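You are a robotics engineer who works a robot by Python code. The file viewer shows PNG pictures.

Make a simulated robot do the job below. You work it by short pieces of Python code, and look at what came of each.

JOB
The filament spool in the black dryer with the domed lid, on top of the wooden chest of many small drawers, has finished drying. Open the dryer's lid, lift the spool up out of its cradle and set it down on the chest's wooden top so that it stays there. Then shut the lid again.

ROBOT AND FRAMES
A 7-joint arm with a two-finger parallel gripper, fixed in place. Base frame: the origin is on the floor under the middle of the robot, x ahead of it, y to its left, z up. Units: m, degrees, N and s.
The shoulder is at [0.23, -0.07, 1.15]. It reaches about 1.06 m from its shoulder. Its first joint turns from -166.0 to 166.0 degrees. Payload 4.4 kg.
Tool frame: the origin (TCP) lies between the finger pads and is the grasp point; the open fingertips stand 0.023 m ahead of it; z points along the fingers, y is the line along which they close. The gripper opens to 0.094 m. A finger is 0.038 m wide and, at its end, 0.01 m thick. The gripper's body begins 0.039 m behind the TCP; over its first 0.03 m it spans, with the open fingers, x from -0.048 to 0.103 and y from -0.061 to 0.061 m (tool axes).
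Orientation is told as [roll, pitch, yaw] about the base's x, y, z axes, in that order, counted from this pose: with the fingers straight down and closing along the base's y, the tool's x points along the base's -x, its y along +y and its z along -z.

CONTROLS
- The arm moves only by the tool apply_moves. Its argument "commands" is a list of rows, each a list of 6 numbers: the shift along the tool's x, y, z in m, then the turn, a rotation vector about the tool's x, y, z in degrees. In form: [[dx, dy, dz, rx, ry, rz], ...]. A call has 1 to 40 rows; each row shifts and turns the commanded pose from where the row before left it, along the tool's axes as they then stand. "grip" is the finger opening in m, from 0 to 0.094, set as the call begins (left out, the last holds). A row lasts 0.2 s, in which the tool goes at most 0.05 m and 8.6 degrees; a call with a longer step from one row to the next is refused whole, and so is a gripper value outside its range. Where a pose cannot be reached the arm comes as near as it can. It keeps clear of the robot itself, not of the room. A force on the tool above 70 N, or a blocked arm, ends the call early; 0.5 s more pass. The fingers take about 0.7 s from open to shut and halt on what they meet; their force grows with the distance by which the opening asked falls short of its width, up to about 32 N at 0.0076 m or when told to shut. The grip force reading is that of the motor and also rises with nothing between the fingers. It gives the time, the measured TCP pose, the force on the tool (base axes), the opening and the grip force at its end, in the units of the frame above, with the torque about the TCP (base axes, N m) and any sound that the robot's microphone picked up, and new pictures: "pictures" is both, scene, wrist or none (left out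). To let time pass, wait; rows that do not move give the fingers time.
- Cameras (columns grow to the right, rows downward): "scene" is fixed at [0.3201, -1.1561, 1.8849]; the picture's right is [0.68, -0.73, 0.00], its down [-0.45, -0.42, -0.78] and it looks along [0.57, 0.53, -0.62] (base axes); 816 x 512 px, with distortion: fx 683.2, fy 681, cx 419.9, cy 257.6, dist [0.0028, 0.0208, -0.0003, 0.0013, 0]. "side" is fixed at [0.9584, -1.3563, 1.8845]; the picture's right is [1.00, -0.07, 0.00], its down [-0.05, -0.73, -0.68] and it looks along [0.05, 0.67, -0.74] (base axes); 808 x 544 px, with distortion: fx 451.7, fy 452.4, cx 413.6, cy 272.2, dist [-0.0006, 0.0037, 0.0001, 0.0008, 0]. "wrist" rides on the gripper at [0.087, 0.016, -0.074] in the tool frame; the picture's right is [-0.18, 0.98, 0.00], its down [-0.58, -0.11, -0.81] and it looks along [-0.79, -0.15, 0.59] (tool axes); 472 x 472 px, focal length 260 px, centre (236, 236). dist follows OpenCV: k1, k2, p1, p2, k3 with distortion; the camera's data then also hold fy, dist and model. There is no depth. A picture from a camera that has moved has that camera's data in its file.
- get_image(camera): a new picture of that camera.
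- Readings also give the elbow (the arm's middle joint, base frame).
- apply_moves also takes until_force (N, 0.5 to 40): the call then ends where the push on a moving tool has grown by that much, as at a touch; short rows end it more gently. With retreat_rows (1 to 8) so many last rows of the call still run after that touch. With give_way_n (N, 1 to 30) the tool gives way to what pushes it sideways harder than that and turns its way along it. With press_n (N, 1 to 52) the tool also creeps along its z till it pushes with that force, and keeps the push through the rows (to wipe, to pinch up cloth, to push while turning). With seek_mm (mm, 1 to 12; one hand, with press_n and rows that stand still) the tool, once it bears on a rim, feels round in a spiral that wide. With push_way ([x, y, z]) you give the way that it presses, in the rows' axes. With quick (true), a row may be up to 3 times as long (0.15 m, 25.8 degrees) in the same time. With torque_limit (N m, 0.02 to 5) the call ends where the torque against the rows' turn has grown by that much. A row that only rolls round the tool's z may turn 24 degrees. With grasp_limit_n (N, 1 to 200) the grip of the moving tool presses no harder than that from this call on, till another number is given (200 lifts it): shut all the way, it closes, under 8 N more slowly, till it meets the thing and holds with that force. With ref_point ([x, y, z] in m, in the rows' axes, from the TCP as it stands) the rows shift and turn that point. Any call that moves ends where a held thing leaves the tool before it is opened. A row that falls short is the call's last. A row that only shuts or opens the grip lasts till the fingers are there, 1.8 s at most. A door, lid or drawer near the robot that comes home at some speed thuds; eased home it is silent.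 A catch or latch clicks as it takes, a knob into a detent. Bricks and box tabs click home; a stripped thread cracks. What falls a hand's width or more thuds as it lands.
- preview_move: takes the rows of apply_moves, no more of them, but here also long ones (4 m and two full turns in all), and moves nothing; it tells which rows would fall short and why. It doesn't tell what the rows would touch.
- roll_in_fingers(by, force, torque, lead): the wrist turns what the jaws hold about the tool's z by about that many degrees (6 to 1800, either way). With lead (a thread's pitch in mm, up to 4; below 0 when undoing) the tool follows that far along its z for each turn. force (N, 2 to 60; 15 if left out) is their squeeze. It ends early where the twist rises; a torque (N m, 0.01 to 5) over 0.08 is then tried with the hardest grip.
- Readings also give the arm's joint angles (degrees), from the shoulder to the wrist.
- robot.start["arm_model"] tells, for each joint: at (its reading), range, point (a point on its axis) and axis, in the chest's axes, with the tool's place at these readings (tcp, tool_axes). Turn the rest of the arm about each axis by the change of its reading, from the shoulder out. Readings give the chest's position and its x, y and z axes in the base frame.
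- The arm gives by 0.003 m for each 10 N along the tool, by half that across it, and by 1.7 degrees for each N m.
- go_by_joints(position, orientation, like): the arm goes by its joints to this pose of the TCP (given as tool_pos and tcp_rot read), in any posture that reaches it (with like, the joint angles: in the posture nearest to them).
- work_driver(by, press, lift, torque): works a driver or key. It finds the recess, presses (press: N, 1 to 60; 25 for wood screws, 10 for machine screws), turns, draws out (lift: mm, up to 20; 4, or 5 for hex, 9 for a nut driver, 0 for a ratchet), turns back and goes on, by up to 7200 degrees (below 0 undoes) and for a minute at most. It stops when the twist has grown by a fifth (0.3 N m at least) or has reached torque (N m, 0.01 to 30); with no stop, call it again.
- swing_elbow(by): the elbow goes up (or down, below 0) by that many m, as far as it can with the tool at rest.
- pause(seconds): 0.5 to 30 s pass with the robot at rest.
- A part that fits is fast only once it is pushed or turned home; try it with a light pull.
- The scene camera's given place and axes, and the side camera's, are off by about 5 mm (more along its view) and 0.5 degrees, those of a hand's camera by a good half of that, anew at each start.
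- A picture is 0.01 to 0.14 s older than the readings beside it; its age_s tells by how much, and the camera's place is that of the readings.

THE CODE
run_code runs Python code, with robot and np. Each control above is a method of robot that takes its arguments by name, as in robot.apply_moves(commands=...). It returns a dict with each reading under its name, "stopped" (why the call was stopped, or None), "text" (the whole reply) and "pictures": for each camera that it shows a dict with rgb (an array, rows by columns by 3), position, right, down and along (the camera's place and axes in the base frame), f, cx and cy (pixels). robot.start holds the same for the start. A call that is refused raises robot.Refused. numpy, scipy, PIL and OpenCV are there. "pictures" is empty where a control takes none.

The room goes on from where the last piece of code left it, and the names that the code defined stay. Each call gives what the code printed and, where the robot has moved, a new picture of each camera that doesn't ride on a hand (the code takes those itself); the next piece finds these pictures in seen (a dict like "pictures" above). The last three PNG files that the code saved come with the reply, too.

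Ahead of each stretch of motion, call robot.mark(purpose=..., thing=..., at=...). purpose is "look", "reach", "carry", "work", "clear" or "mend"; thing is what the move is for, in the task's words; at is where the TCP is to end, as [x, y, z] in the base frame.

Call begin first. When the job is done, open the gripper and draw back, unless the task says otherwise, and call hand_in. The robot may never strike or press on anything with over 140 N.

Request:
begin()

```text
The code runs in /workdir/runs/start0.
t: 0.0
tool_pos: [0.5114, 0.0695, 1.3665]
tcp_rot: [0.0, 0.0, 0.0]
ft_force: [0.0, 0.4, -0.5]
wrist_torque: [0.01, 0.03, -0.01]
finger_gap: 0.0941
grasp_force: 0.1
joint angles: [-18.8, -17.4, 5.8, 121.9, 1.8, 75.4, 23.9]
elbow: [0.1341, -0.1, 1.6075]
chest position: [0.2318, 0.001, 1.1497]
chest axes: [[1.0, -0.0002, -0.0009], [0.0002, 1.0, 0.0002], [0.0009, -0.0002, 1.0]]
at 0 s; pictures: scene, side
```

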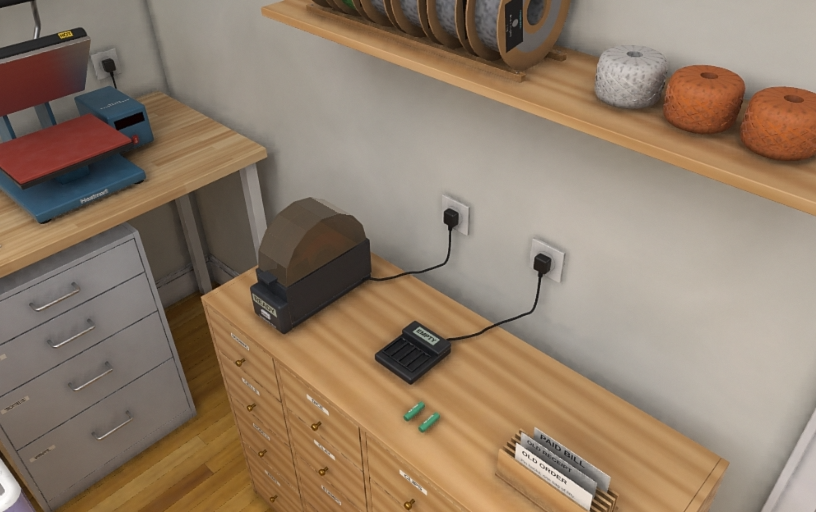

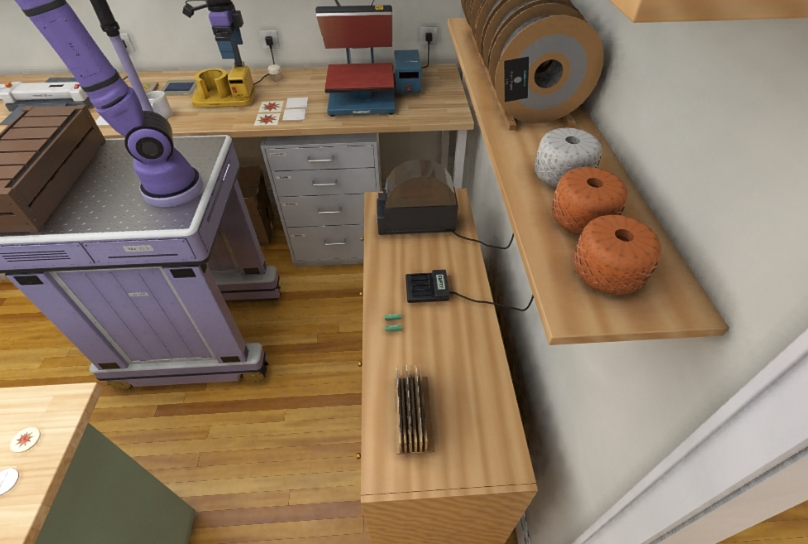

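```python
import cv2, json
from PIL import Image
s=robot.start
for k,v in s.items():
    if k not in('pictures',): print(k, v)
for c,p in s['pictures'].items():
    print(c,{k:v for k,v in p.items() if k!='rgb'})
def crop(p,box,sc,name):
    im=Image.fromarray(p['rgb'] if isinstance(p,dict) else p).crop(box)
    im=im.resize((int(im.width*sc),int(im.height*sc)),Image.BICUBIC); im.save(name)
crop(s['pictures']['scene'],(220,170,400,350),6,'a.png')
crop(s['pictures']['side'],(350,140,490,260),7,'b.png')
w=robot.get_image(camera='wrist')
print(w.keys())
print({k:v for k,v in w['pictures']['wrist'].items() if k!='rgb'})
crop(w['pictures']['wrist'],(0,0,472,472),2,'c.png')
```

```text
stopped None
text t: 0.0
tool_pos: [0.5114, 0.0695, 1.3665]
tcp_rot: [0.0, 0.0, 0.0]
ft_force: [0.0, 0.4, -0.5]
wrist_torque: [0.01, 0.03, -0.01]
finger_gap: 0.0941
grasp_force: 0.1
joint angles: [-18.8, -17.4, 5.8, 121.9, 1.8, 75.4, 23.9]
elbow: [0.1341, -0.1, 1.6075]
chest position: [0.2318, 0.001, 1.1497]
chest axes: [[1.0, -0.0002, -0.0009], [0.0002, 1.0, 0.0002], [0.0009, -0.0002, 1.0]]
t 0.0
tool_pos [0.5114, 0.0695, 1.3665]
tcp_rot [0.0, 0.0, 0.0]
ft_force [0.0, 0.4, -0.5]
wrist_torque [0.01, 0.03, -0.01]
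finger_gap 0.0941
grasp_force 0.1
joint angles [-18.8, -17.4, 5.8, 121.9, 1.8, 75.4, 23.9]
elbow [0.1341, -0.1, 1.6075]
chest position [0.2318, 0.001, 1.1497]
chest axes [[1.0, -0.0002, -0.0009], [0.0002, 1.0, 0.0002], [0.0009, -0.0002, 1.0]]
arm_model {'at': [-18.77, -17.37, 5.79, 121.85, 1.78, 75.44, 23.86], 'range': [[-164.0, 164.0], [-84.0, 118.0], [-147.0, 147.0], [2.0, 147.0], [-164.0, 164.0], [-115.0, 115.0], [-172.0, 172.0]], 'point': [[-0.0009, -0.0698, -0.1595], [-0.001, -0.0698, 0.0005], [-0.0407, -0.0832, 0.134], [-0.097, -0.0978, 0.458], [0.0293, -0.0405, 0.4653], [0.2783, 0.0695, 0.3948], [0.2784, 0.0695, 0.3248]], 'axis': [[0.0009, -0.0002, -1.0], [-0.3217, 0.9468, -0.0004], [-0.2835, -0.0959, 0.9542], [-0.4112, 0.911, -0.0306], [0.8855, 0.3913, -0.2507], [-0.4043, 0.9146, -0.0005], [0.0009, -0.0002, -1.0]], 'slides': [False, False, False, False, False, False, False], 'tcp': [0.2785, 0.0695, 0.2178], 'tool_axes': [[-1.0, 0.0002, -0.0009], [0.0002, 1.0, -0.0002], [0.0009, -0.0002, -1.0]]}
scene {'position': array([ 0.3201, -1.1561,  1.8849]), 'right': array([ 0.6808, -0.7325,  0.    ]), 'down': array([-0.4544, -0.4223, -0.7843]), 'along': array([ 0.5745,  0.5339, -0.6204]), 'f': 683.2, 'cx': 419.9, 'cy': 257.6, 'fy': 681.0, 'dist': array([ 0.0028,  0.0208, -0.0003,  0.0013,  0.    ]), 'model': 'radial', 'age_s': 0.065}
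wrist {'position': array([0.4227, 0.0861, 1.4389]), 'right': array([ 1.860e-01,  9.825e-01, -2.000e-04]), 'down': array([ 0.5814, -0.11  ,  0.8061]), 'along': array([ 0.7921, -0.15  , -0.5917]), 'f': 259.9, 'cx': 236.0, 'cy': 236.0, 'age_s': 0.025}
side {'position': array([ 0.9584, -1.3563,  1.8845]), 'right': array([ 0.9974, -0.0719,  0.    ]), 'down': array([-0.053 , -0.7345, -0.6765]), 'along': array([ 0.0487,  0.6748, -0.7364]), 'f': 451.7, 'cx': 413.6, 'cy': 272.2, 'fy': 452.4, 'dist': array([-0.0006,  0.0037,  0.0001,  0.0008,  0.    ]), 'model': 'radial', 'age_s': 0.102}
dict_keys(['stopped', 'text', 'taken', 'pictures'])
{'position': array([0.4227, 0.0861, 1.4389]), 'right': array([ 1.860e-01,  9.825e-01, -2.000e-04]), 'down': array([ 0.5814, -0.11  ,  0.8061]), 'along': array([ 0.7921, -0.15  , -0.5917]), 'f': 259.9, 'cx': 236.0, 'cy': 236.0, 'age_s': 0.025}
at 0 s; pictures: a.png, b.png, c.png
```

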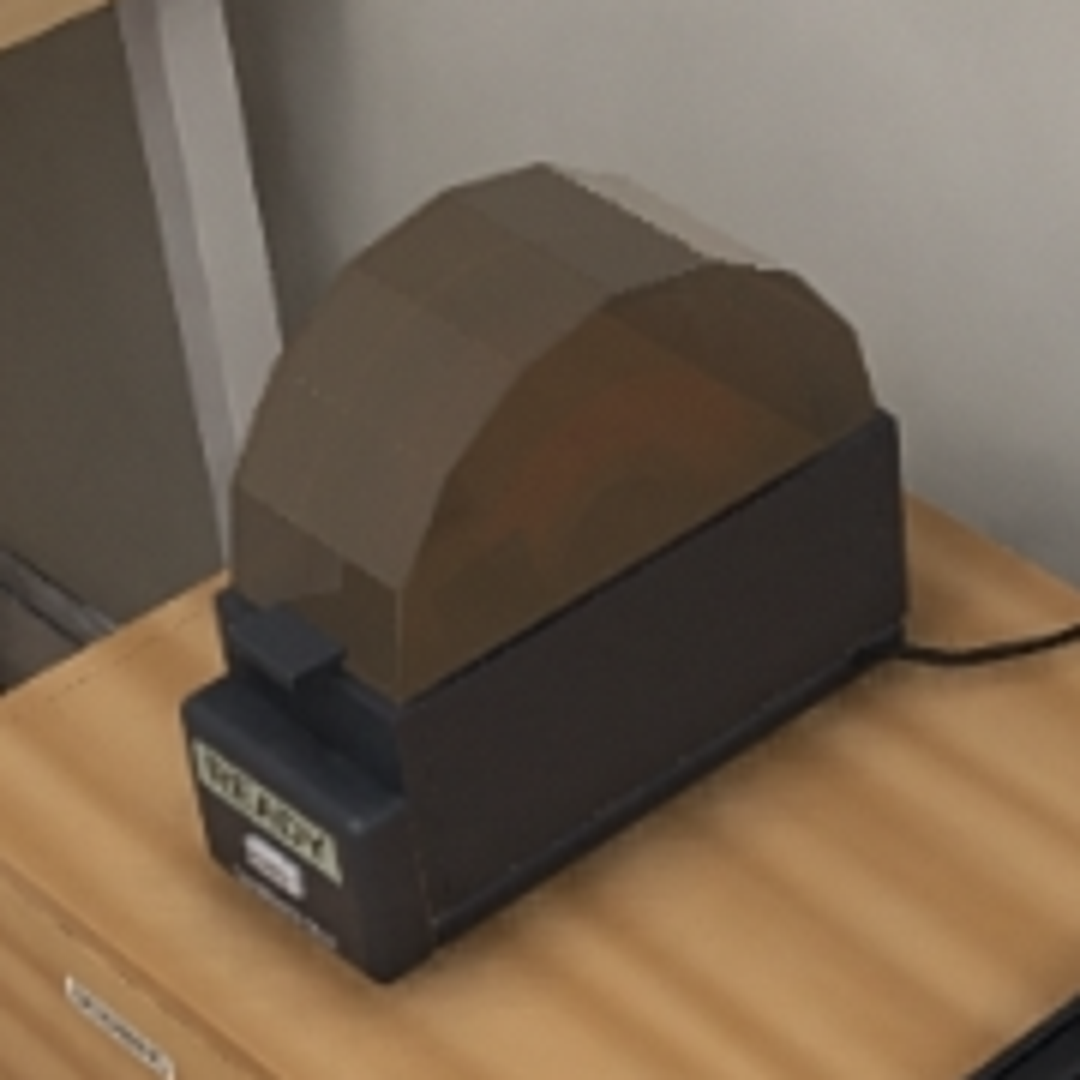

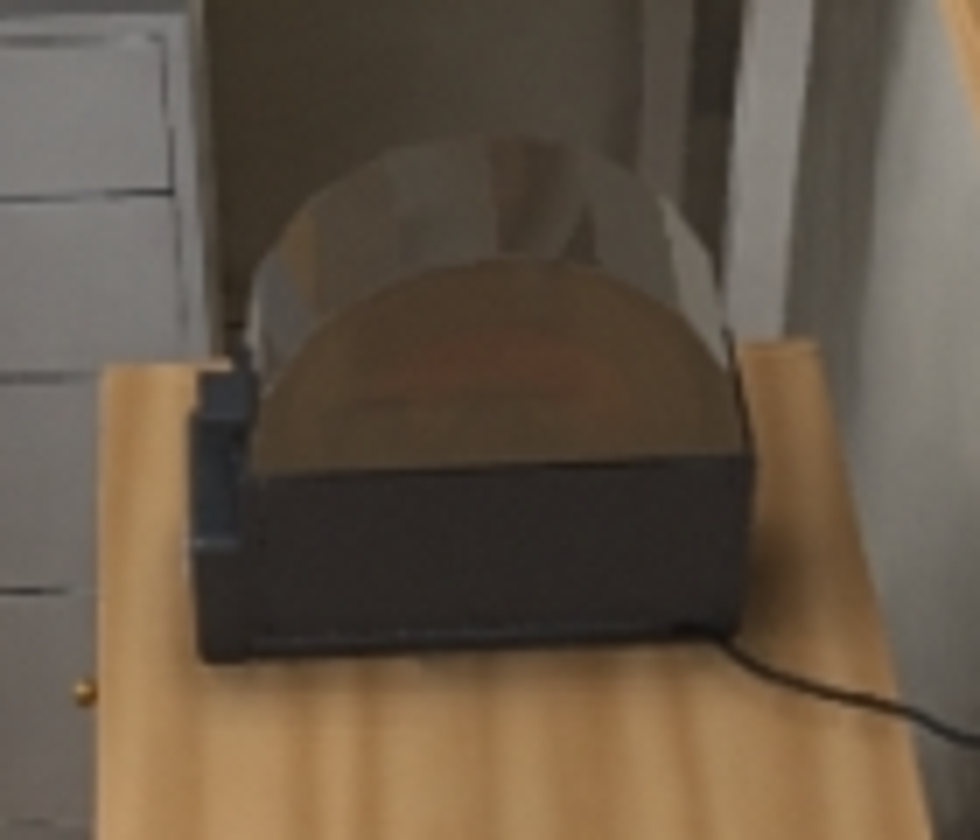

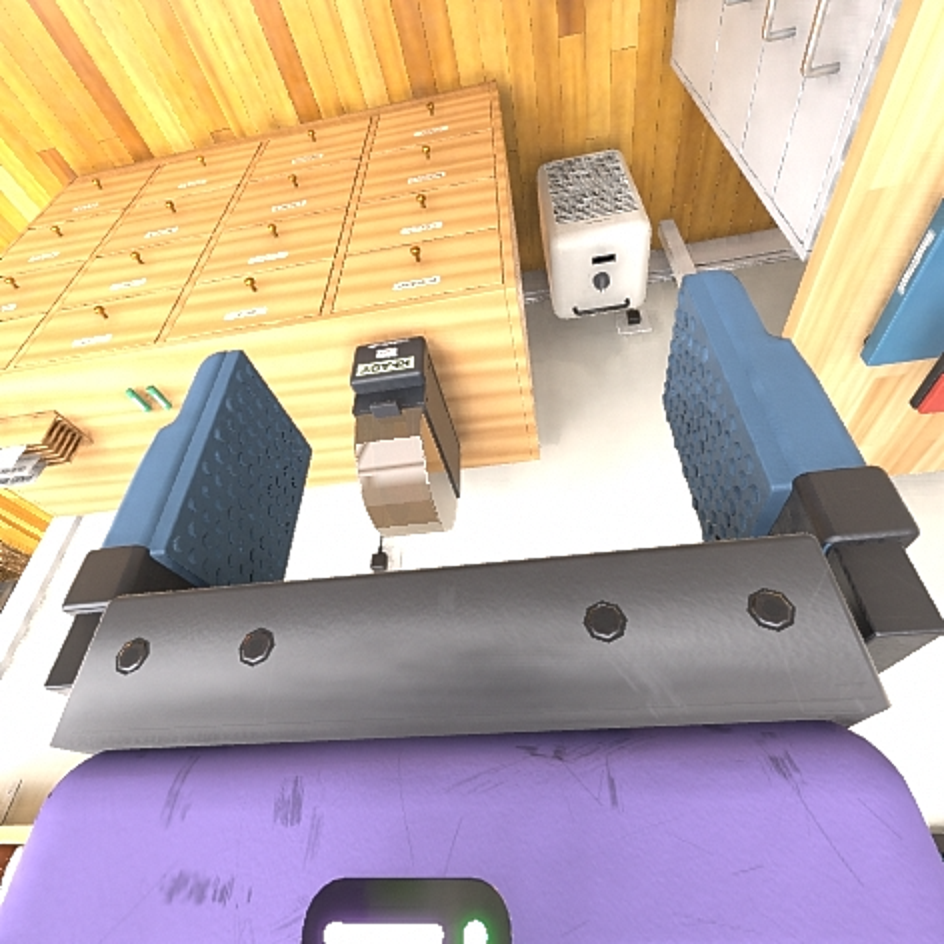

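```python
P0=s['pictures']; W0=w['pictures']['wrist']
def ray(p,uv):
    K=np.array([[p['f'],0,p['cx']],[0,p.get('fy',p['f']),p['cy']],[0,0,1]])
    d=np.array(p.get('dist',np.zeros(5)),float)
    x=cv2.undistortPoints(np.array([[uv]],float),K,d)[0,0]
    r=x[0]*p['right']+x[1]*p['down']+p['along']
    return np.array(p['position']),r/np.linalg.norm(r)
def proj(p,X):
    X=np.atleast_2d(np.array(X,float))
    R=np.array([p['right'],p['down'],p['along']])
    c=(X-p['position'])@R.T
    K=np.array([[p['f'],0,p['cx']],[0,p.get('fy',p['f']),p['cy']],[0,0,1]])
    d=np.array(p.get('dist',np.zeros(5)),float)
    return cv2.projectPoints(c,np.zeros(3),np.zeros(3),K,d)[0][:,0]
def tri(*obs):
    A=np.zeros((3,3));b=np.zeros(3);rs=[]
    for p,uv in obs:
        o,r=ray(p,uv);M=np.eye(3)-np.outer(r,r);A+=M;b+=M@o;rs.append((o,M))
    X=np.linalg.solve(A,b)
    return X.round(4),[round(float(np.linalg.norm(M@(X-o))),4) for o,M in rs]
def onp(p,uv,ax,val):
    o,r=ray(p,uv);return (o+r*(val-o[ax])/r[ax]).round(4)
A=lambda u,v:(220+u/6-.5,170+v/6-.5)
B=lambda u,v:(350+u/7-.5,140+v/7-.5)
C=lambda u,v:(u/2-.5,v/2-.5)
sc,sd=P0['scene'],P0['side']
for n,a,b in [('base top front near',(403,708),(250,478)),('base top back near',(895,418),(752,457)),('bottom front near',(385,985),(203,662)),('bottom back near',(905,640),(742,635)),('tab front near top',(295,680),(200,416)),('tab back near top',(345,652),(248,414)),('tab front far',(233,628),(198,374)),('panel top front near',(360,830),(193,545))]:
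    print(n,tri((sc,A(*a)),(sd,B(*b))))
print('chest far front',tri((sc,(202,297)),(sd,B(103,366)),(W0,C(522,281))))
print('chest near back',tri((sc,(728,462)),(sd,(537,489))))
print('chest far back',tri((sd,B(815,341)),(W0,C(540,459))))
print('shelf far front',tri((sc,(262,8)),(sd,(447,19))))
print('battery',tri((sc,(414,411)),(sd,(392.5,316.5)),(W0,C(159,397))))
print('battery2',tri((sc,(429,422)),(sd,(393,328)),(W0,C(138,399))))
print('charger',tri((sc,(411,384)),(sd,(407,304))))
crop(W0,(150,150,270,290),8,'c.png')
```

```text
base top front near (array([ 0.9478, -0.175 ,  0.9147]), [0.0042, 0.0042])
base top back near (array([ 1.188 , -0.182 ,  0.9187]), [0.0044, 0.0044])
bottom front near (array([ 0.9184, -0.1783,  0.799 ]), [0.0056, 0.0056])
bottom back near (array([ 1.1924, -0.175 ,  0.7977]), [0.0046, 0.0046])
tab front near top (array([ 0.9249, -0.143 ,  0.9259]), [0.0059, 0.0059])
tab back near top (array([ 0.9479, -0.1421,  0.9248]), [0.0061, 0.0061])
tab front far (array([ 0.9251, -0.1072,  0.9268]), [0.0033, 0.0033])
panel top front near (array([ 0.9182, -0.1801,  0.8784]), [0.0048, 0.0048])
chest far front (array([0.8649, 0.0753, 0.7888]), [0.0056, 0.0095, 0.0063])
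chest near back (array([ 1.2552, -1.0537,  0.8133]), [0.0041, 0.0041])
chest far back (array([1.2649, 0.0664, 0.7979]), [0.004, 0.004])
shelf far front (array([1.16  , 0.079 , 1.4072]), [0.0019, 0.0019])
battery (array([ 0.9499, -0.554 ,  0.8137]), [0.004, 0.0067, 0.0031])
battery2 (array([ 0.9496, -0.5939,  0.8126]), [0.0029, 0.0064, 0.0039])
charger (array([ 0.9999, -0.4984,  0.8046]), [0.0016, 0.0016])
at 0 s; pictures: c.png
```

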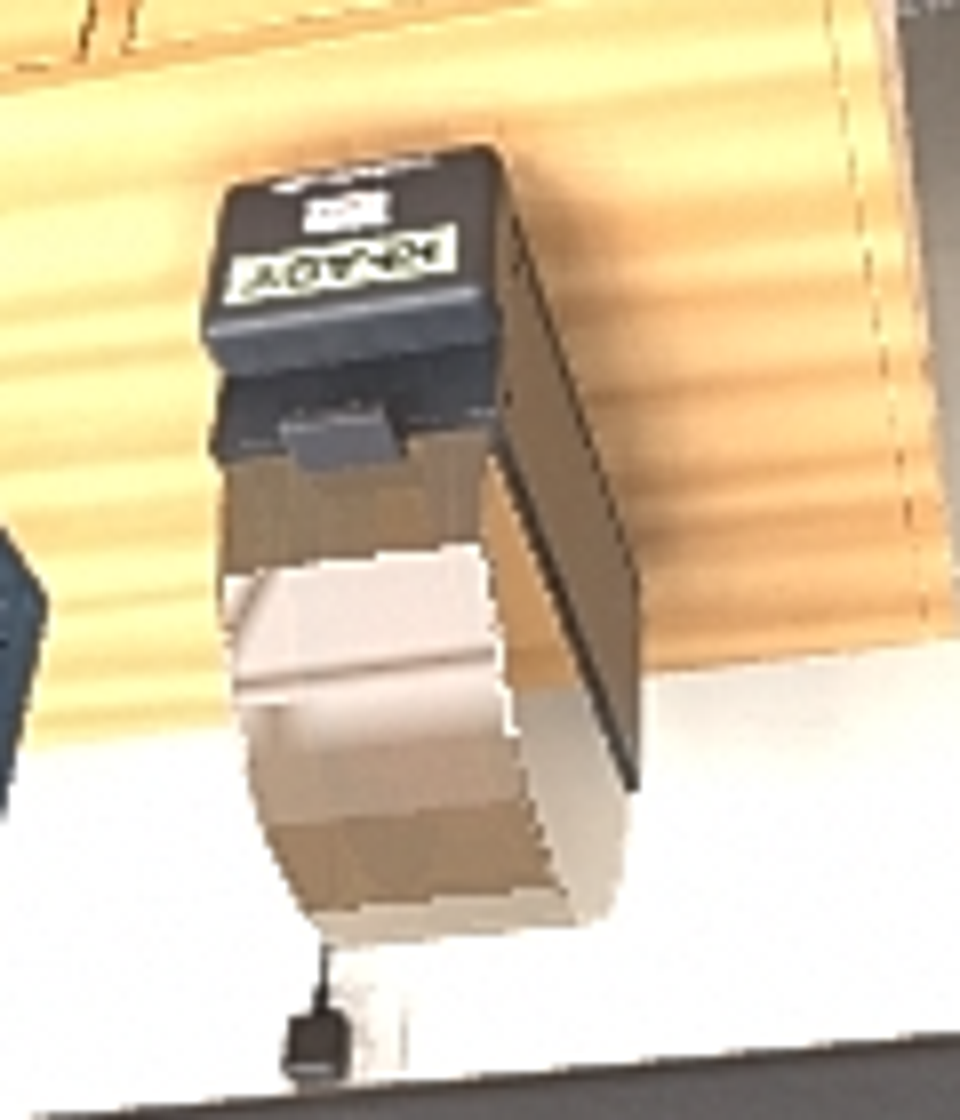

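```python
def avg(cam,n=8):
    ims=[robot.get_image(camera=cam)['pictures'][cam] for _ in range(n)]
    p=dict(ims[-1]); p['rgb']=np.mean([i['rgb'].astype(float) for i in ims],0).round().astype(np.uint8); return p
def enh(p,box,sc,name,g=0.6):
    a=p['rgb'][box[1]:box[3],box[0]:box[2]].astype(float)/255
    a=cv2.resize(a,None,fx=sc,fy=sc,interpolation=cv2.INTER_CUBIC).clip(0,1)**g
    lo,hi=np.percentile(a,[0.5,99.5]);a=((a-lo)/(hi-lo)).clip(0,1)
    Image.fromarray((a*255).astype(np.uint8)).save(name)
SC0=avg('scene',4);SD0=avg('side',4)
enh(SC0,(240,185,390,340),7,'a.png'); enh(SD0,(365,150,475,245),9,'b.png')
print('plug1',tri((sc,(451,217)),(W0,C(379,562))))
print('shelf near front top',onp(sd,(549,339),2,1.407),'near back',onp(sd,(728,326),2,1.407))
for uv in [(375,356),(411,384),(451,351),(372,279),(400,276),(450,340),(414,411)]: print(uv,onp(sc,uv,2,0.805))
print(robot.get_image(camera='side')['text'])
```

```text
plug1 (array([ 1.3594, -0.2924,  0.9431]), [0.0005, 0.0005])
shelf near front top [ 1.1523 -1.0452  1.407 ] near back [ 1.3882 -1.0419  1.407 ]
(375, 356) [ 1.0031 -0.3893  0.805 ]
(411, 384) [ 0.9986 -0.5004  0.805 ]
(451, 351) [ 1.1258 -0.4994  0.805 ]
(372, 279) [ 1.178  -0.1985  0.805 ]
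(400, 276) [ 1.233  -0.2408  0.805 ]
(450, 340) [ 1.1497 -0.4759  0.805 ]
(414, 411) [ 0.9517 -0.553   0.805 ]
taken
at 0 s; pictures: a.png, b.png
```

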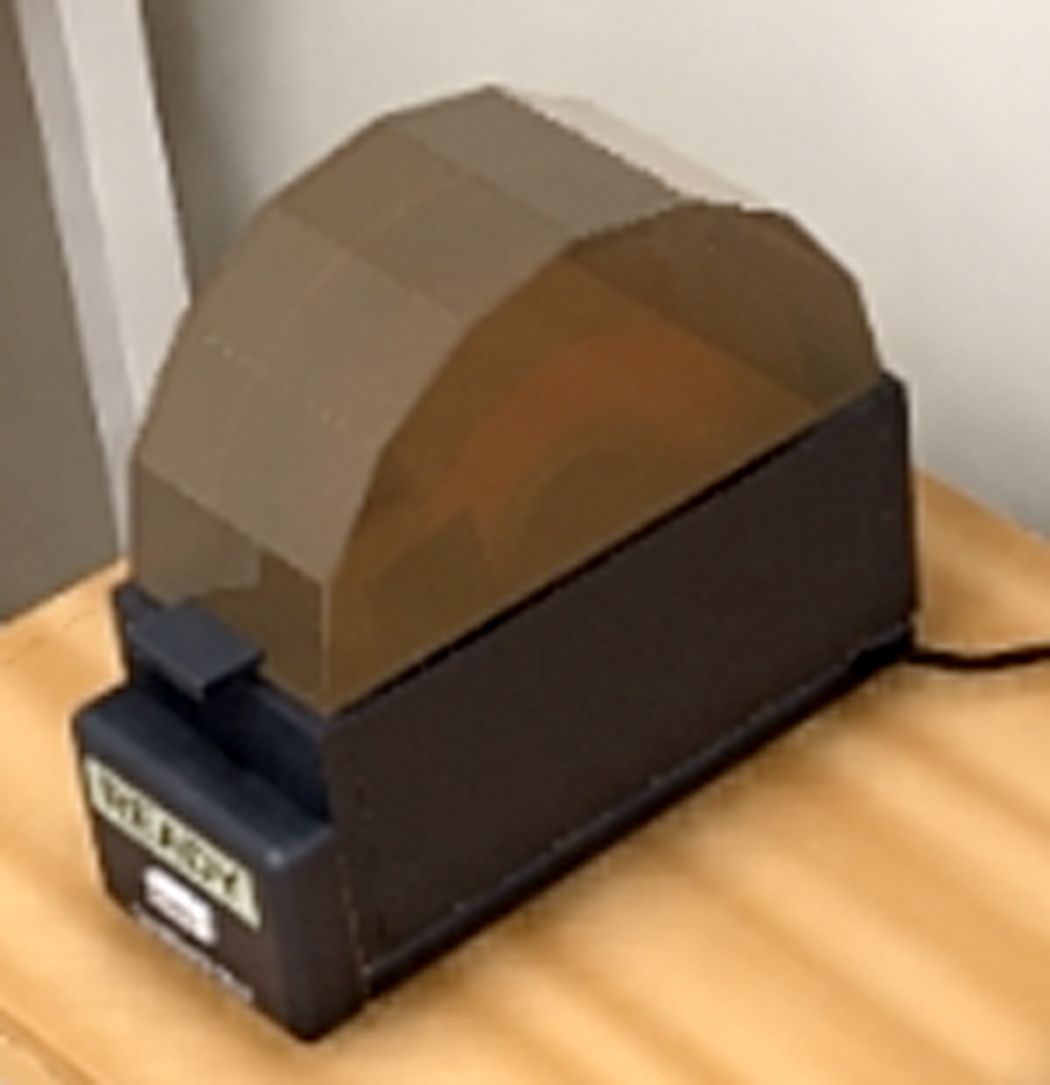

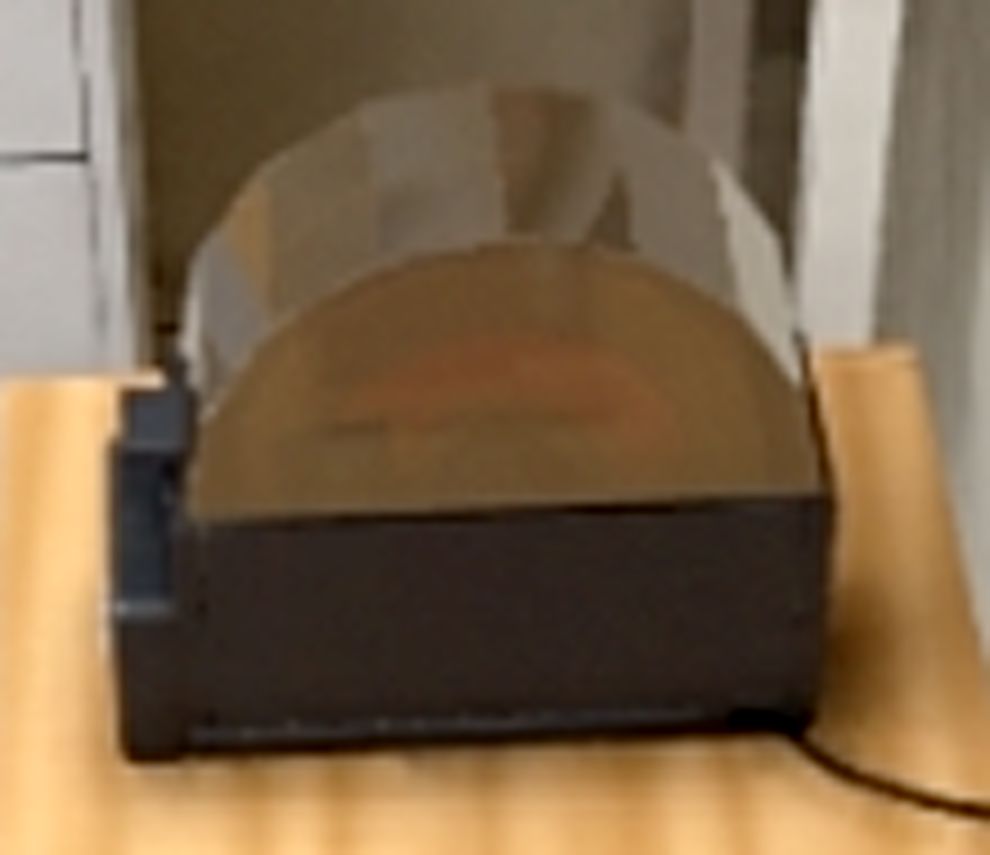

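```python
from scipy.spatial.transform import Rotation as Ro, Slerp
R0=np.diag([-1.,1,-1])
def RM(rpy): return Ro.from_euler('xyz',rpy,degrees=True).as_matrix()@R0
def RPY(R): return Ro.from_matrix(R@R0.T).as_euler('xyz',degrees=True)
cmd=[np.array(s['tool_pos']),RM(s['tcp_rot'])]
def rows_of(poses,start=None):
    p,R=start or cmd; out=[]
    for q,Q in poses:
        out.append([float(x) for x in np.r_[R.T@(np.array(q)-p),Ro.from_matrix(R.T@Q).as_rotvec(degrees=True)]]); p,R=np.array(q),Q
    return out
def line(a,b,n,ease=True):
    sl=Slerp([0,1],Ro.from_matrix([a[1],b[1]]));t=np.arange(1,n+1)/n
    if ease: t=0.35*t+0.65*(3*t**2-2*t**3)
    return [(np.array(a[0])*(1-u)+np.array(b[0])*u,sl(min(u,1)).as_matrix()) for u in t]
def go(poses,**k):
    global cmd,last
    r=robot.apply_moves(commands=rows_of(poses),**k); last=r
    if r['stopped']: cmd=[np.array(r['tool_pos']),RM(r['tcp_rot'])]
    else: cmd=[np.array(poses[-1][0]),poses[-1][1]]
    print('\n'.join(l for l in r['text'].split('\n') if not l.startswith('chest'))); return r
am=s['arm_model'];CP=np.array(s['chest position']);CA=np.array(s['chest axes']).T
def fk(q):
    R=np.eye(3);t=np.zeros(3);pts=[]
    for i in range(7):
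        p=np.array(am['point'][i]);a=np.array(am['axis'][i]);a=a/np.linalg.norm(a)
        pts.append(CP+CA@(R@p+t))
        Ri=Ro.from_rotvec(a*np.radians(q[i]-am['at'][i])).as_matrix()
        t=t+R@(p-Ri@p);R=R@Ri
    return CP+CA@(R@np.array(am['tcp'])+t),CA@R@np.array(am['tool_axes']).T,np.array(pts)
print(fk(am['at']))
H=np.array([1.19,-0.125,0.918])
pre=(np.array([0.845,-0.125,0.955]),RM([0,-68,0]))
path=[pre,(np.array([0.92,-0.125,0.925]),RM([0,-68,0]))]
for al in range(10,121,10):
    a=np.radians(al);path.append((H+0.268*np.array([-np.cos(a),0,np.sin(a)]),RM([0,-72,0])))
print(robot.preview_move(commands=rows_of(path))['text'])
```

```text
(array([0.51050992, 0.07040074, 1.36726325]), array([[-1.00000077e+00,  3.99820000e-04, -4.00000000e-08],
       [ 4.00180000e-04,  1.00000000e+00, -1.80000000e-07],
       [ 4.00000000e-08, -1.80000000e-07, -1.00000085e+00]]), array([[ 0.23074249, -0.06876792,  0.99018685],
       [ 0.23078649, -0.0687999 ,  1.15018694],
       [ 0.19120396, -0.08221866,  1.28371999],
       [ 0.13519264, -0.0968722 ,  1.60776774],
       [ 0.26151067, -0.03959892,  1.61496553],
       [ 0.51046922,  0.07036538,  1.54426343],
       [ 0.51050622,  0.07037936,  1.47426334]]))
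would fall short: row 13, 14 (row 13: the arm is stretched; short by 0.004 m and 0.0 degrees; no clear posture reaches the last pose from here)
at 0 s; pictures: scene, side
```

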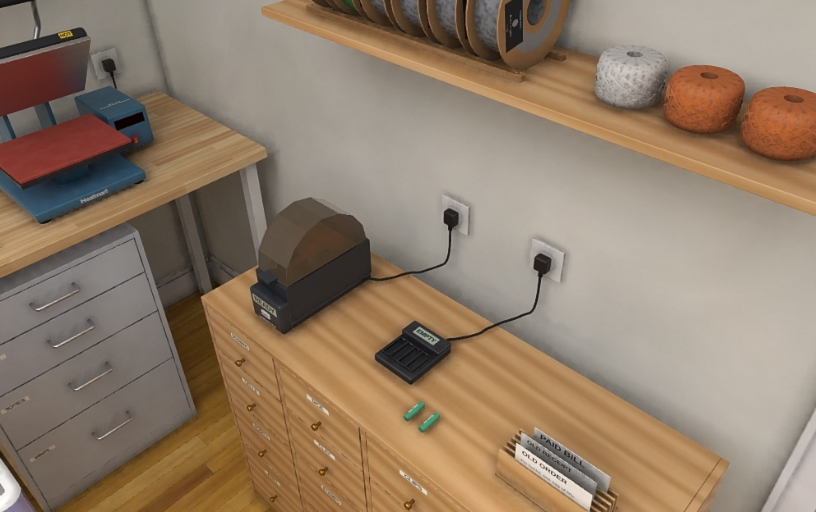

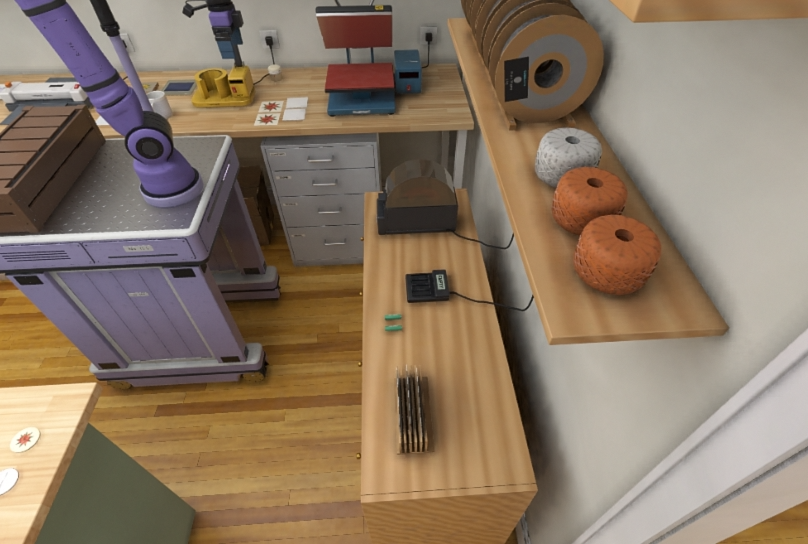

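```python
pre=(np.array([0.85,-0.125,0.952]),RM([0,-68,0]))
robot.mark(purpose='reach',thing="the dryer's lid tab",at=[0.918,-0.125,0.925])
r=go(line(cmd,pre,17),grip=0.066)
W1=avg('wrist',4);SC1=avg('scene',4);SD1=avg('side',4)
crop(W1,(0,0,472,472),2,'c.png')
```

```text
t: 6.0
tool_pos: [0.8482, -0.127, 0.9532]
tcp_rot: [0.0, -67.8, 0.0]
ft_force: [-0.4, 0.1, -0.7]
wrist_torque: [-0.03, -0.02, 0.0]
finger_gap: 0.0661
grasp_force: 0.0
joint angles: [-32.0, 62.7, -46.1, 126.3, -9.9, -68.9, 43.0]
elbow: [0.6065, 0.1289, 1.3374]
joints allow a turn about the tool's z of: [290.0, -280.0]
at 6 s; pictures: scene, side, c.png
```

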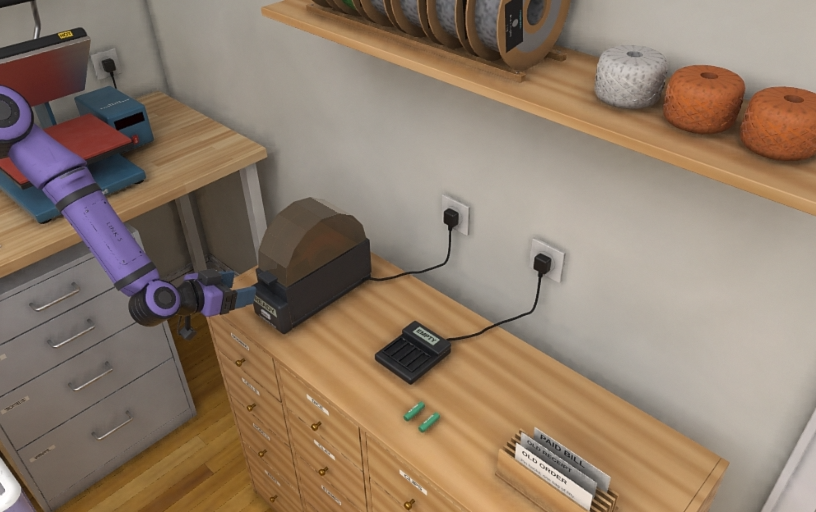

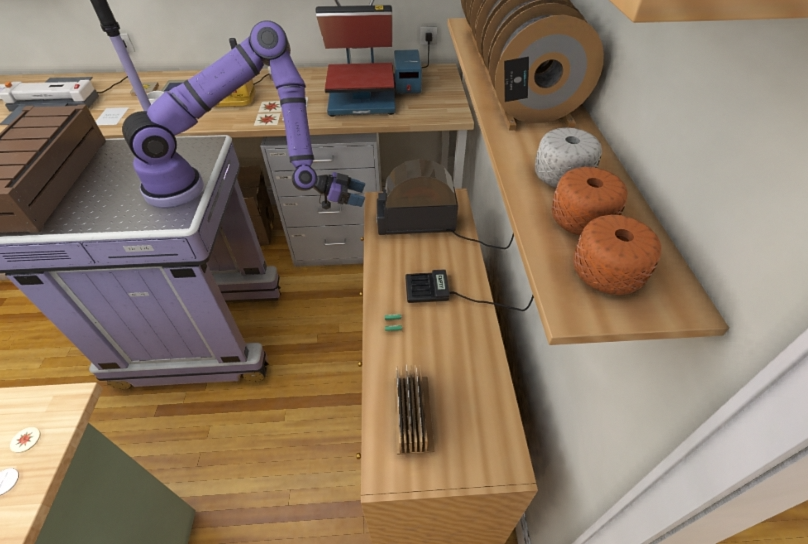

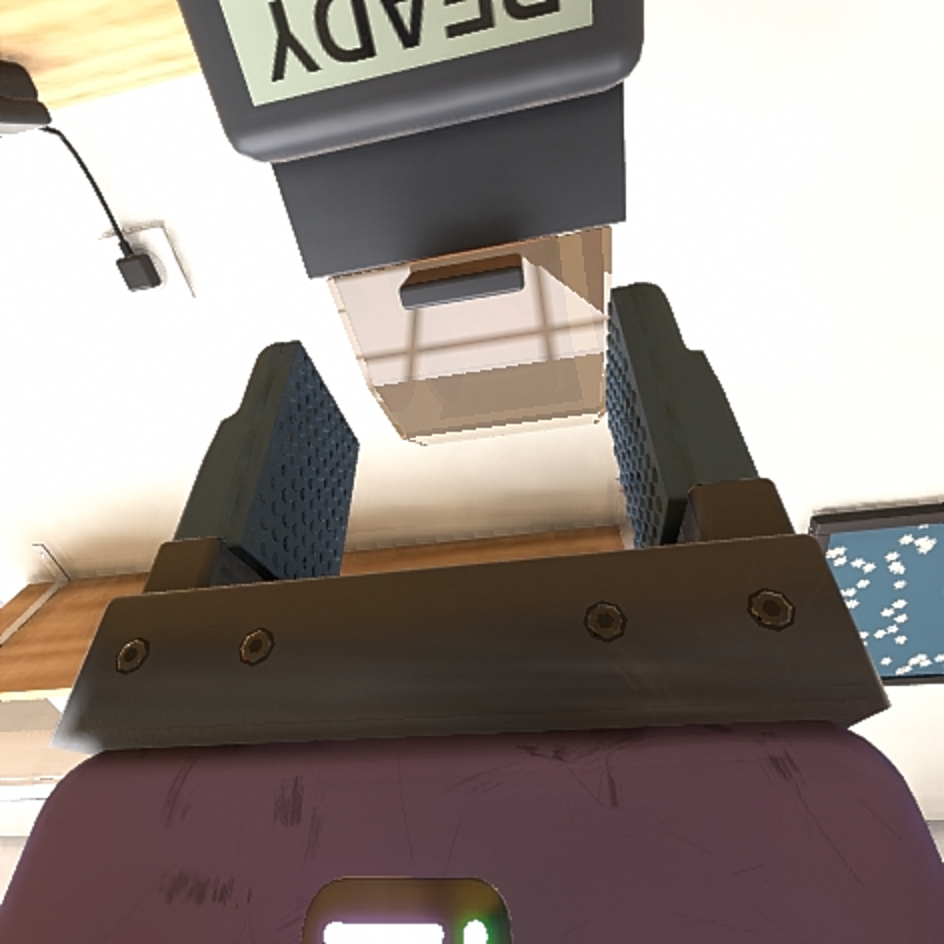

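```python
D=lambda u,v:(150+u/8-.5,150+v/8-.5)
A2=lambda u,v:(240+u/7-.5,185+v/7-.5)
B2=lambda u,v:(365+u/9-.5,150+v/9-.5)
print(W1['position'])
pts={
 'base top front near':[(W1,C(309,278)),(W0,D(214,460)),(sc,A2(330,718)),(sd,B2(188,527))],
 'base top front far':[(W1,C(625,220)),(W0,D(497,422)),(sc,A2(111,592))],
 'tab front near top':[(W1,C(402,309)),(W0,D(281,430)),(sc,A2(200,685)),(sd,B2(124,446))],
 'tab front far top':[(W1,C(524,289)),(W0,D(385,416)),(sc,A2(128,635)),(sd,B2(124,391))],
 'disp top near':[(W1,C(254,106)),(W0,D(223,306)),(sc,A2(256,886))],
 'disp top far':[(W1,C(592,27)),(W0,D(457,270)),(sc,A2(84,760))],
 'plug':[(W1,C(139,272)),(W0,D(317,1045)),(sc,(450,217))],
}
for n,o in pts.items(): print(n,'wrist only',tri(*o[:2]),'all',tri(*o))
enh(SC1,(180,250,320,350),7,'a.png'); enh(SD1,(310,160,410,240),10,'b.png'); crop(W1,(140,90,340,240),5,'c.png')
p,R=np.array(r['tool_pos']),RM(r['tcp_rot'])
for sy in(-1,1):
  for sx in (-1,1):
    X=p+R@np.array([sx*.019,sy*.033,.023]);print(sy,sx,X.round(4),((proj(SC1,X)+.5-[180,250])*7).round(),((proj(SD1,X)+.5-[310,160])*10).round(),((proj(W1,X)+.5-[140,90])*5).round())
```

```text
[ 0.7463 -0.1104  0.8984]
base top front near wrist only (array([ 0.9385, -0.1884,  0.9251]), [0.0005, 0.0005]) all (array([ 0.9431, -0.1885,  0.925 ]), [0.0023, 0.0031, 0.0034, 0.0072])
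base top front far wrist only (array([ 0.9373, -0.0798,  0.9253]), [0.0021, 0.0021]) all (array([ 0.9358, -0.0813,  0.9228]), [0.0035, 0.0036, 0.005])
tab front near top wrist only (array([ 0.917 , -0.153 ,  0.9365]), [0.0003, 0.0003]) all (array([ 0.9211, -0.1534,  0.9354]), [0.0019, 0.0024, 0.0056, 0.0073])
tab front far top wrist only (array([ 0.9165, -0.114 ,  0.9367]), [0.0014, 0.0014]) all (array([ 0.9218, -0.1151,  0.9339]), [0.0042, 0.0025, 0.006, 0.0062])
disp top near wrist only (array([ 0.9095, -0.1785,  0.8774]), [0.0014, 0.0014]) all (array([ 0.9099, -0.1804,  0.8746]), [0.0038, 0.0013, 0.0046])
disp top far wrist only (array([ 0.9073, -0.0903,  0.8779]), [0.0008, 0.0008]) all (array([ 0.9082, -0.092 ,  0.875 ]), [0.0035, 0.0016, 0.0046])
plug wrist only (array([ 1.1804, -0.3157,  0.9684]), [0.1001, 0.1001]) all (array([ 1.2623, -0.3526,  0.9706]), [0.1163, 0.0928, 0.0437])
-1 -1 [ 0.8767 -0.16    0.9621] [[506. 225.]] [[531. 363.]] [[234. 647.]]
-1 1 [ 0.8623 -0.16    0.9269] [[484. 336.]] [[496. 450.]] [[ 95. 387.]]
1 -1 [ 0.8767 -0.094   0.9621] [[376. 129.]] [[532. 242.]] [[816. 574.]]
1 1 [ 0.8623 -0.094   0.9269] [[356. 239.]] [[498. 328.]] [[825. 271.]]
at 6 s; pictures: a.png, b.png, c.png
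```

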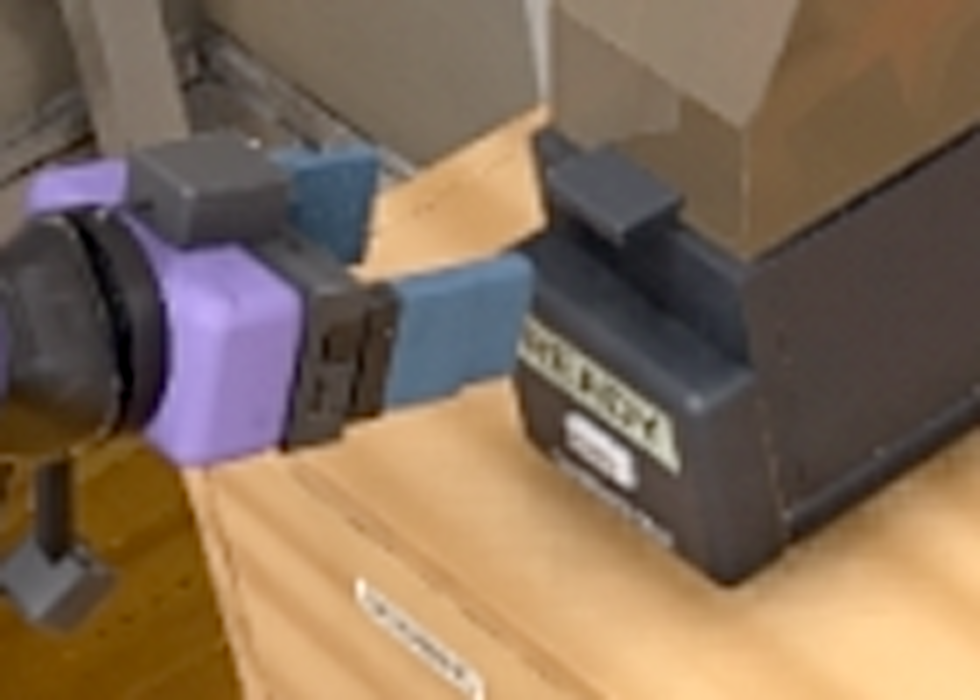

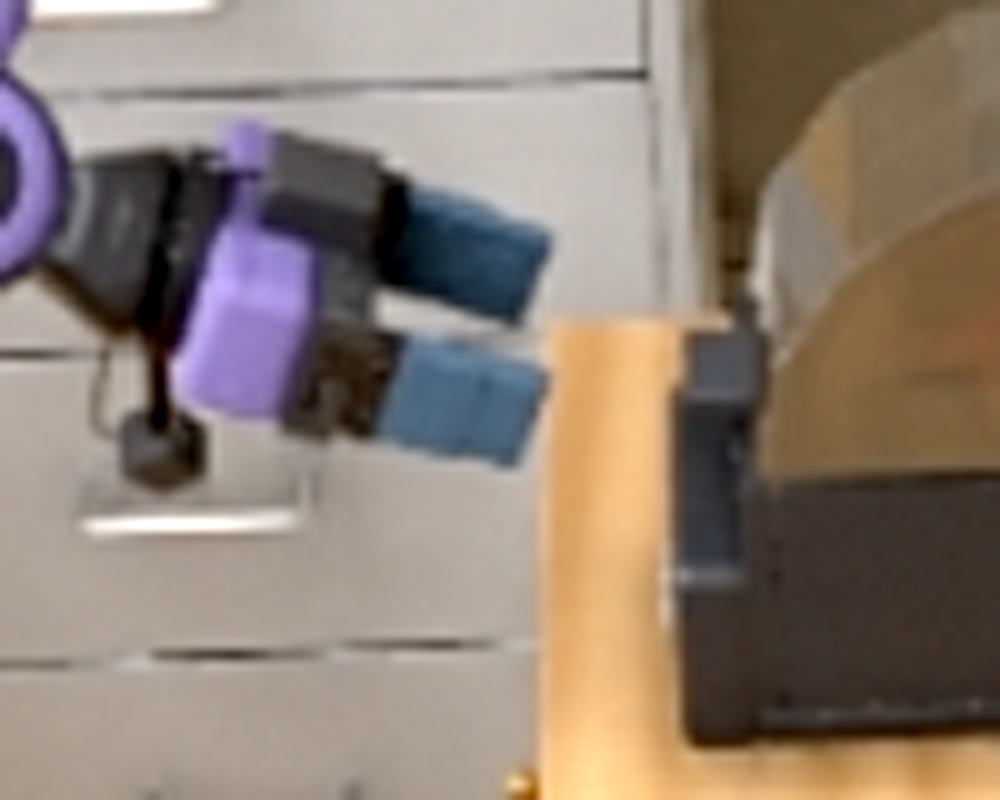

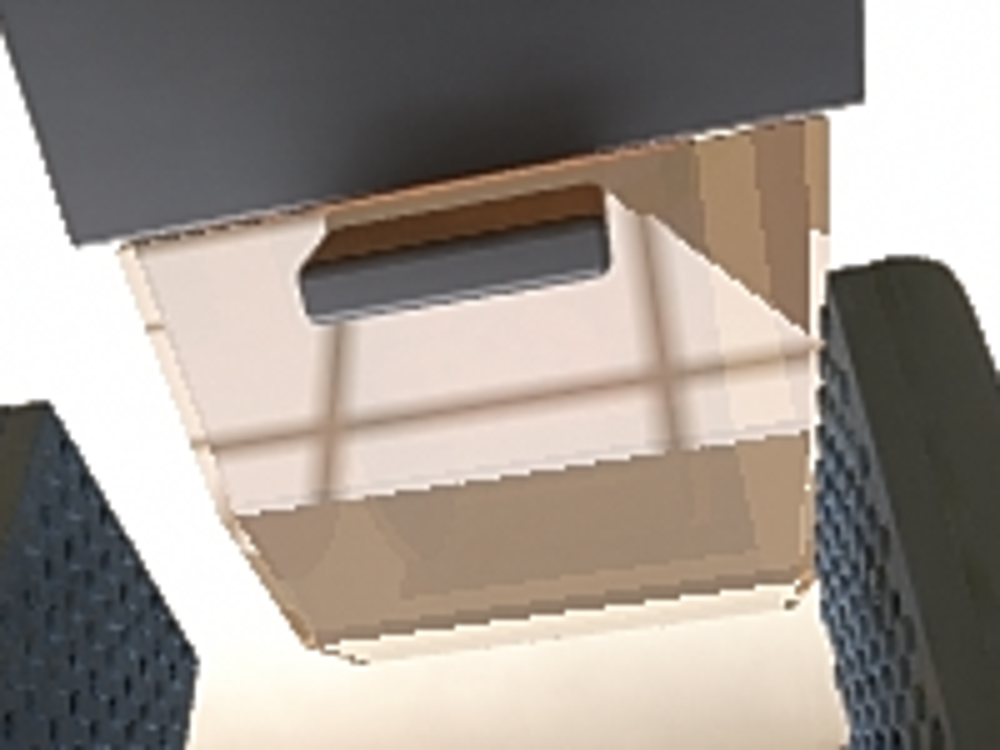

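```python
from scipy.optimize import least_squares
E=lambda u,v:(180+u/7-.5,250+v/7-.5); F=lambda u,v:(310+u/10-.5,160+v/10-.5); G=lambda u,v:(140+u/5-.5,90+v/5-.5)
def kind(p): return 'wrist' if p['f']<300 else ('side' if p['f']<500 else 'scene')
def adj(p,e):
    R=np.array([p['right'],p['down'],p['along']]).T; R2=R@Ro.from_rotvec(e[3:]).as_matrix()
    q=dict(p);q['position']=np.array(p['position'])+R@e[:3];q['right'],q['down'],q['along']=R2.T;return q
p1,R1=np.array(r['tool_pos']),RM(r['tcp_rot'])
T=lambda x,y,z:p1+R1@np.array([x,y,z])
g=.034
known=[(T(-.019,g,.023),[(sc,E(378,160)),(sd,F(551,245)),(W1,G(820,590))]),
 (T(.019,g,.023),[(sd,F(516,326)),(W1,G(831,268))]),
 (T(-.019,-g,.023),[(sc,E(512,252)),(sd,F(550,368)),(W1,G(198,662))]),
 (T(.019,-g,.023),[(W1,G(50,402))]),
 (T(-.019,-g-.01,.023),[(sc,E(533,262))]),(T(.019,-g-.01,.023),[(sd,F(515,468))])]
pts.pop('plug',None)
pts.update({'plug1':[(W0,D(317,1045)),(sc,(450,217))],'plug2':[(W1,C(139,272)),(sc,(542,263.5))],
'base top back near':[(sc,A2(903,382)),(sd,B2(832,494))],
'base top back far':[(W0,D(636,790)),(sd,B2(806,335))],
'chest far front':[(sc,(201.5,297)),(sd,B(103,366)),(W0,C(522,281))],
'chest near back':[(sc,(728,462)),(sd,(537,489))],
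'chest far back':[(sd,B(815,341)),(W0,C(540,459))],
'shelf far front':[(sc,(262,8)),(sd,(447,19))],
'bat1':[(sc,(414,411)),(sd,(392.5,316.5)),(W0,C(159,397))],'bat2':[(sc,(429,422)),(sd,(393,328)),(W0,C(138,399))],
'tab back near top':[(sc,A2(261,655)),(sd,B2(188,443))],
'lid v1 near':[(sc,A2(327,582)),(W0,D(222,578)),(W1,G(228,515))],
'lid v1 far':[(sc,A2(132,466)),(W0,D(480,545)),(W1,G(818,428))],
})
names=list(pts)
def BA():
    global err,PT
    names=list(pts)
    def res(x):
        e={'scene':x[:6],'side':x[6:12],'wrist':x[12:18]};out=[]
        for k,m in(('scene',1),('side',1),('wrist',.55)): out+=list(e[k]/(m*np.array([.004,.004,.007,.007,.007,.007])))
        for X,o in known+[(x[18+3*i:21+3*i],pts[n]) for i,n in enumerate(names)]:
            for p,uv in o: out+=list((proj(adj(p,e[kind(p)]),X)[0]-uv)/(0.7 if np.linalg.norm(X-p['position'])>.16 else 2.5))
        return np.array(out)
    x0=np.r_[np.zeros(18),np.concatenate([tri(*pts[n])[0] for n in names])]
    sol=least_squares(res,x0,loss='soft_l1',x_scale=0.01);x=sol.x
    err={'scene':x[:6],'side':x[6:12],'wrist':x[12:18]}
    for k,e in err.items(): print(k,(e[:3]*1000).round(1),np.degrees(e[3:]).round(2))
    PT={n:x[18+3*i:21+3*i] for i,n in enumerate(names)}
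    for n in names: print(n,PT[n].round(4),tri(*[(fix(p),uv) for p,uv in pts[n]])[1])
fix=lambda p:adj(p,err[kind(p)])
BA()
for n,uv,xx in [('tab front bottom near',G(299,268),PT['tab front near top'][0]),('tab front bottom far',G(607,213),PT['tab front near top'][0])]: print(n,onp(fix(W1),uv,0,xx))
```

```text
scene [ 1.2 -0.6  4.2] [ 0.21 -0.14  0.35]
side [-0.8 -0.2 -4. ] [-0.03 -0.18 -0.13]
wrist [ 1.4 -2.6  4.7] [-0.29  0.12 -0.01]
base top front near [ 0.9409 -0.1863  0.9265] [0.0022, 0.0015, 0.0026, 0.0011]
base top front far [ 0.9378 -0.0775  0.9252] [0.0009, 0.002, 0.0016]
tab front near top [ 0.9198 -0.1508  0.9373] [0.0008, 0.0006, 0.0003, 0.001]
tab front far top [ 0.9201 -0.1116  0.9372] [0.0014, 0.0004, 0.0002, 0.0013]
disp top near [ 0.9117 -0.1746  0.8791] [0.0016, 0.0008, 0.0019]
disp top far [ 0.9097 -0.0889  0.8793] [0.0005, 0.0008, 0.001]
plug1 [ 1.3588 -0.2861  0.9465] [0.0007, 0.0007]
plug2 [ 1.357  -0.553   0.9488] [0.0002, 0.0002]
base top back near [ 1.1814 -0.1875  0.9296] [0.0009, 0.0009]
base top back far [ 1.186  -0.0805  0.9229] [0.0002, 0.0002]
chest far front [0.8628 0.0752 0.7976] [0.005, 0.0027, 0.0046]
chest near back [ 1.2556 -1.0499  0.8093] [0.0001, 0.0001]
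chest far back [1.26   0.0675 0.8015] [0.0004, 0.0004]
shelf far front [1.1512 0.0619 1.4177] [0.0008, 0.0008]
bat1 [ 0.9497 -0.5494  0.8147] [0.0005, 0.0005, 0.0008]
bat2 [ 0.9497 -0.5893  0.8137] [0.0006, 0.0006, 0.0002]
tab back near top [ 0.9441 -0.1478  0.9344] [0.0013, 0.0013]
lid v1 near [ 0.9518 -0.1793  0.9737] [0.001, 0.0006, 0.0006]
lid v1 far [ 0.95   -0.0831  0.9722] [0.001, 0.0015, 0.0012]
tab front bottom near [ 0.9198 -0.15    0.9306]
tab front bottom far [ 0.9198 -0.111   0.9302]
at 6 s; pictures: none, as the robot has not moved
```

```python
Rg=RM([0,-78,0]); cpt=np.array([0.009,0,0.014]); piv=np.array([0.927,-0.1318,0.9337])
gp=piv-Rg@cpt; print(gp, fk(r['joint angles'])[0])
robot.mark(purpose='reach',thing="the dryer's lid tab",at=[float(x) for x in gp])
cmd=[np.array(r['tool_pos']),cmd[1]]
r=go(line(cmd,(gp,Rg),6))
print(fk(r['joint angles'])[0])
W2=avg('wrist',3);SC2=avg('scene',3);SD2=avg('side',3)
enh(SC2,(200,240,320,340),8,'a.png'); enh(SD2,(330,160,430,240),10,'b.png'); crop(W2,(0,0,472,472),2,'c.png')
```

```text
[ 0.91517714 -0.1318      0.94541409] [ 0.84780893 -0.12539265  0.95455433]
t: 7.5
tool_pos: [0.9153, -0.1313, 0.9434]
tcp_rot: [-0.9, -78.0, 1.0]
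ft_force: [-1.0, 0.4, 0.7]
wrist_torque: [0.01, -0.01, 0.03]
finger_gap: 0.0661
grasp_force: 0.0
joint angles: [-29.1, 68.3, -44.2, 115.7, -0.8, -71.7, 41.3]
elbow: [0.6347, 0.1225, 1.2951]
joints allow a turn about the tool's z of: [280.0, -270.0]
[ 0.91454473 -0.1297249   0.94576347]
at 8 s; pictures: scene, side, a.png, b.png, c.png
```

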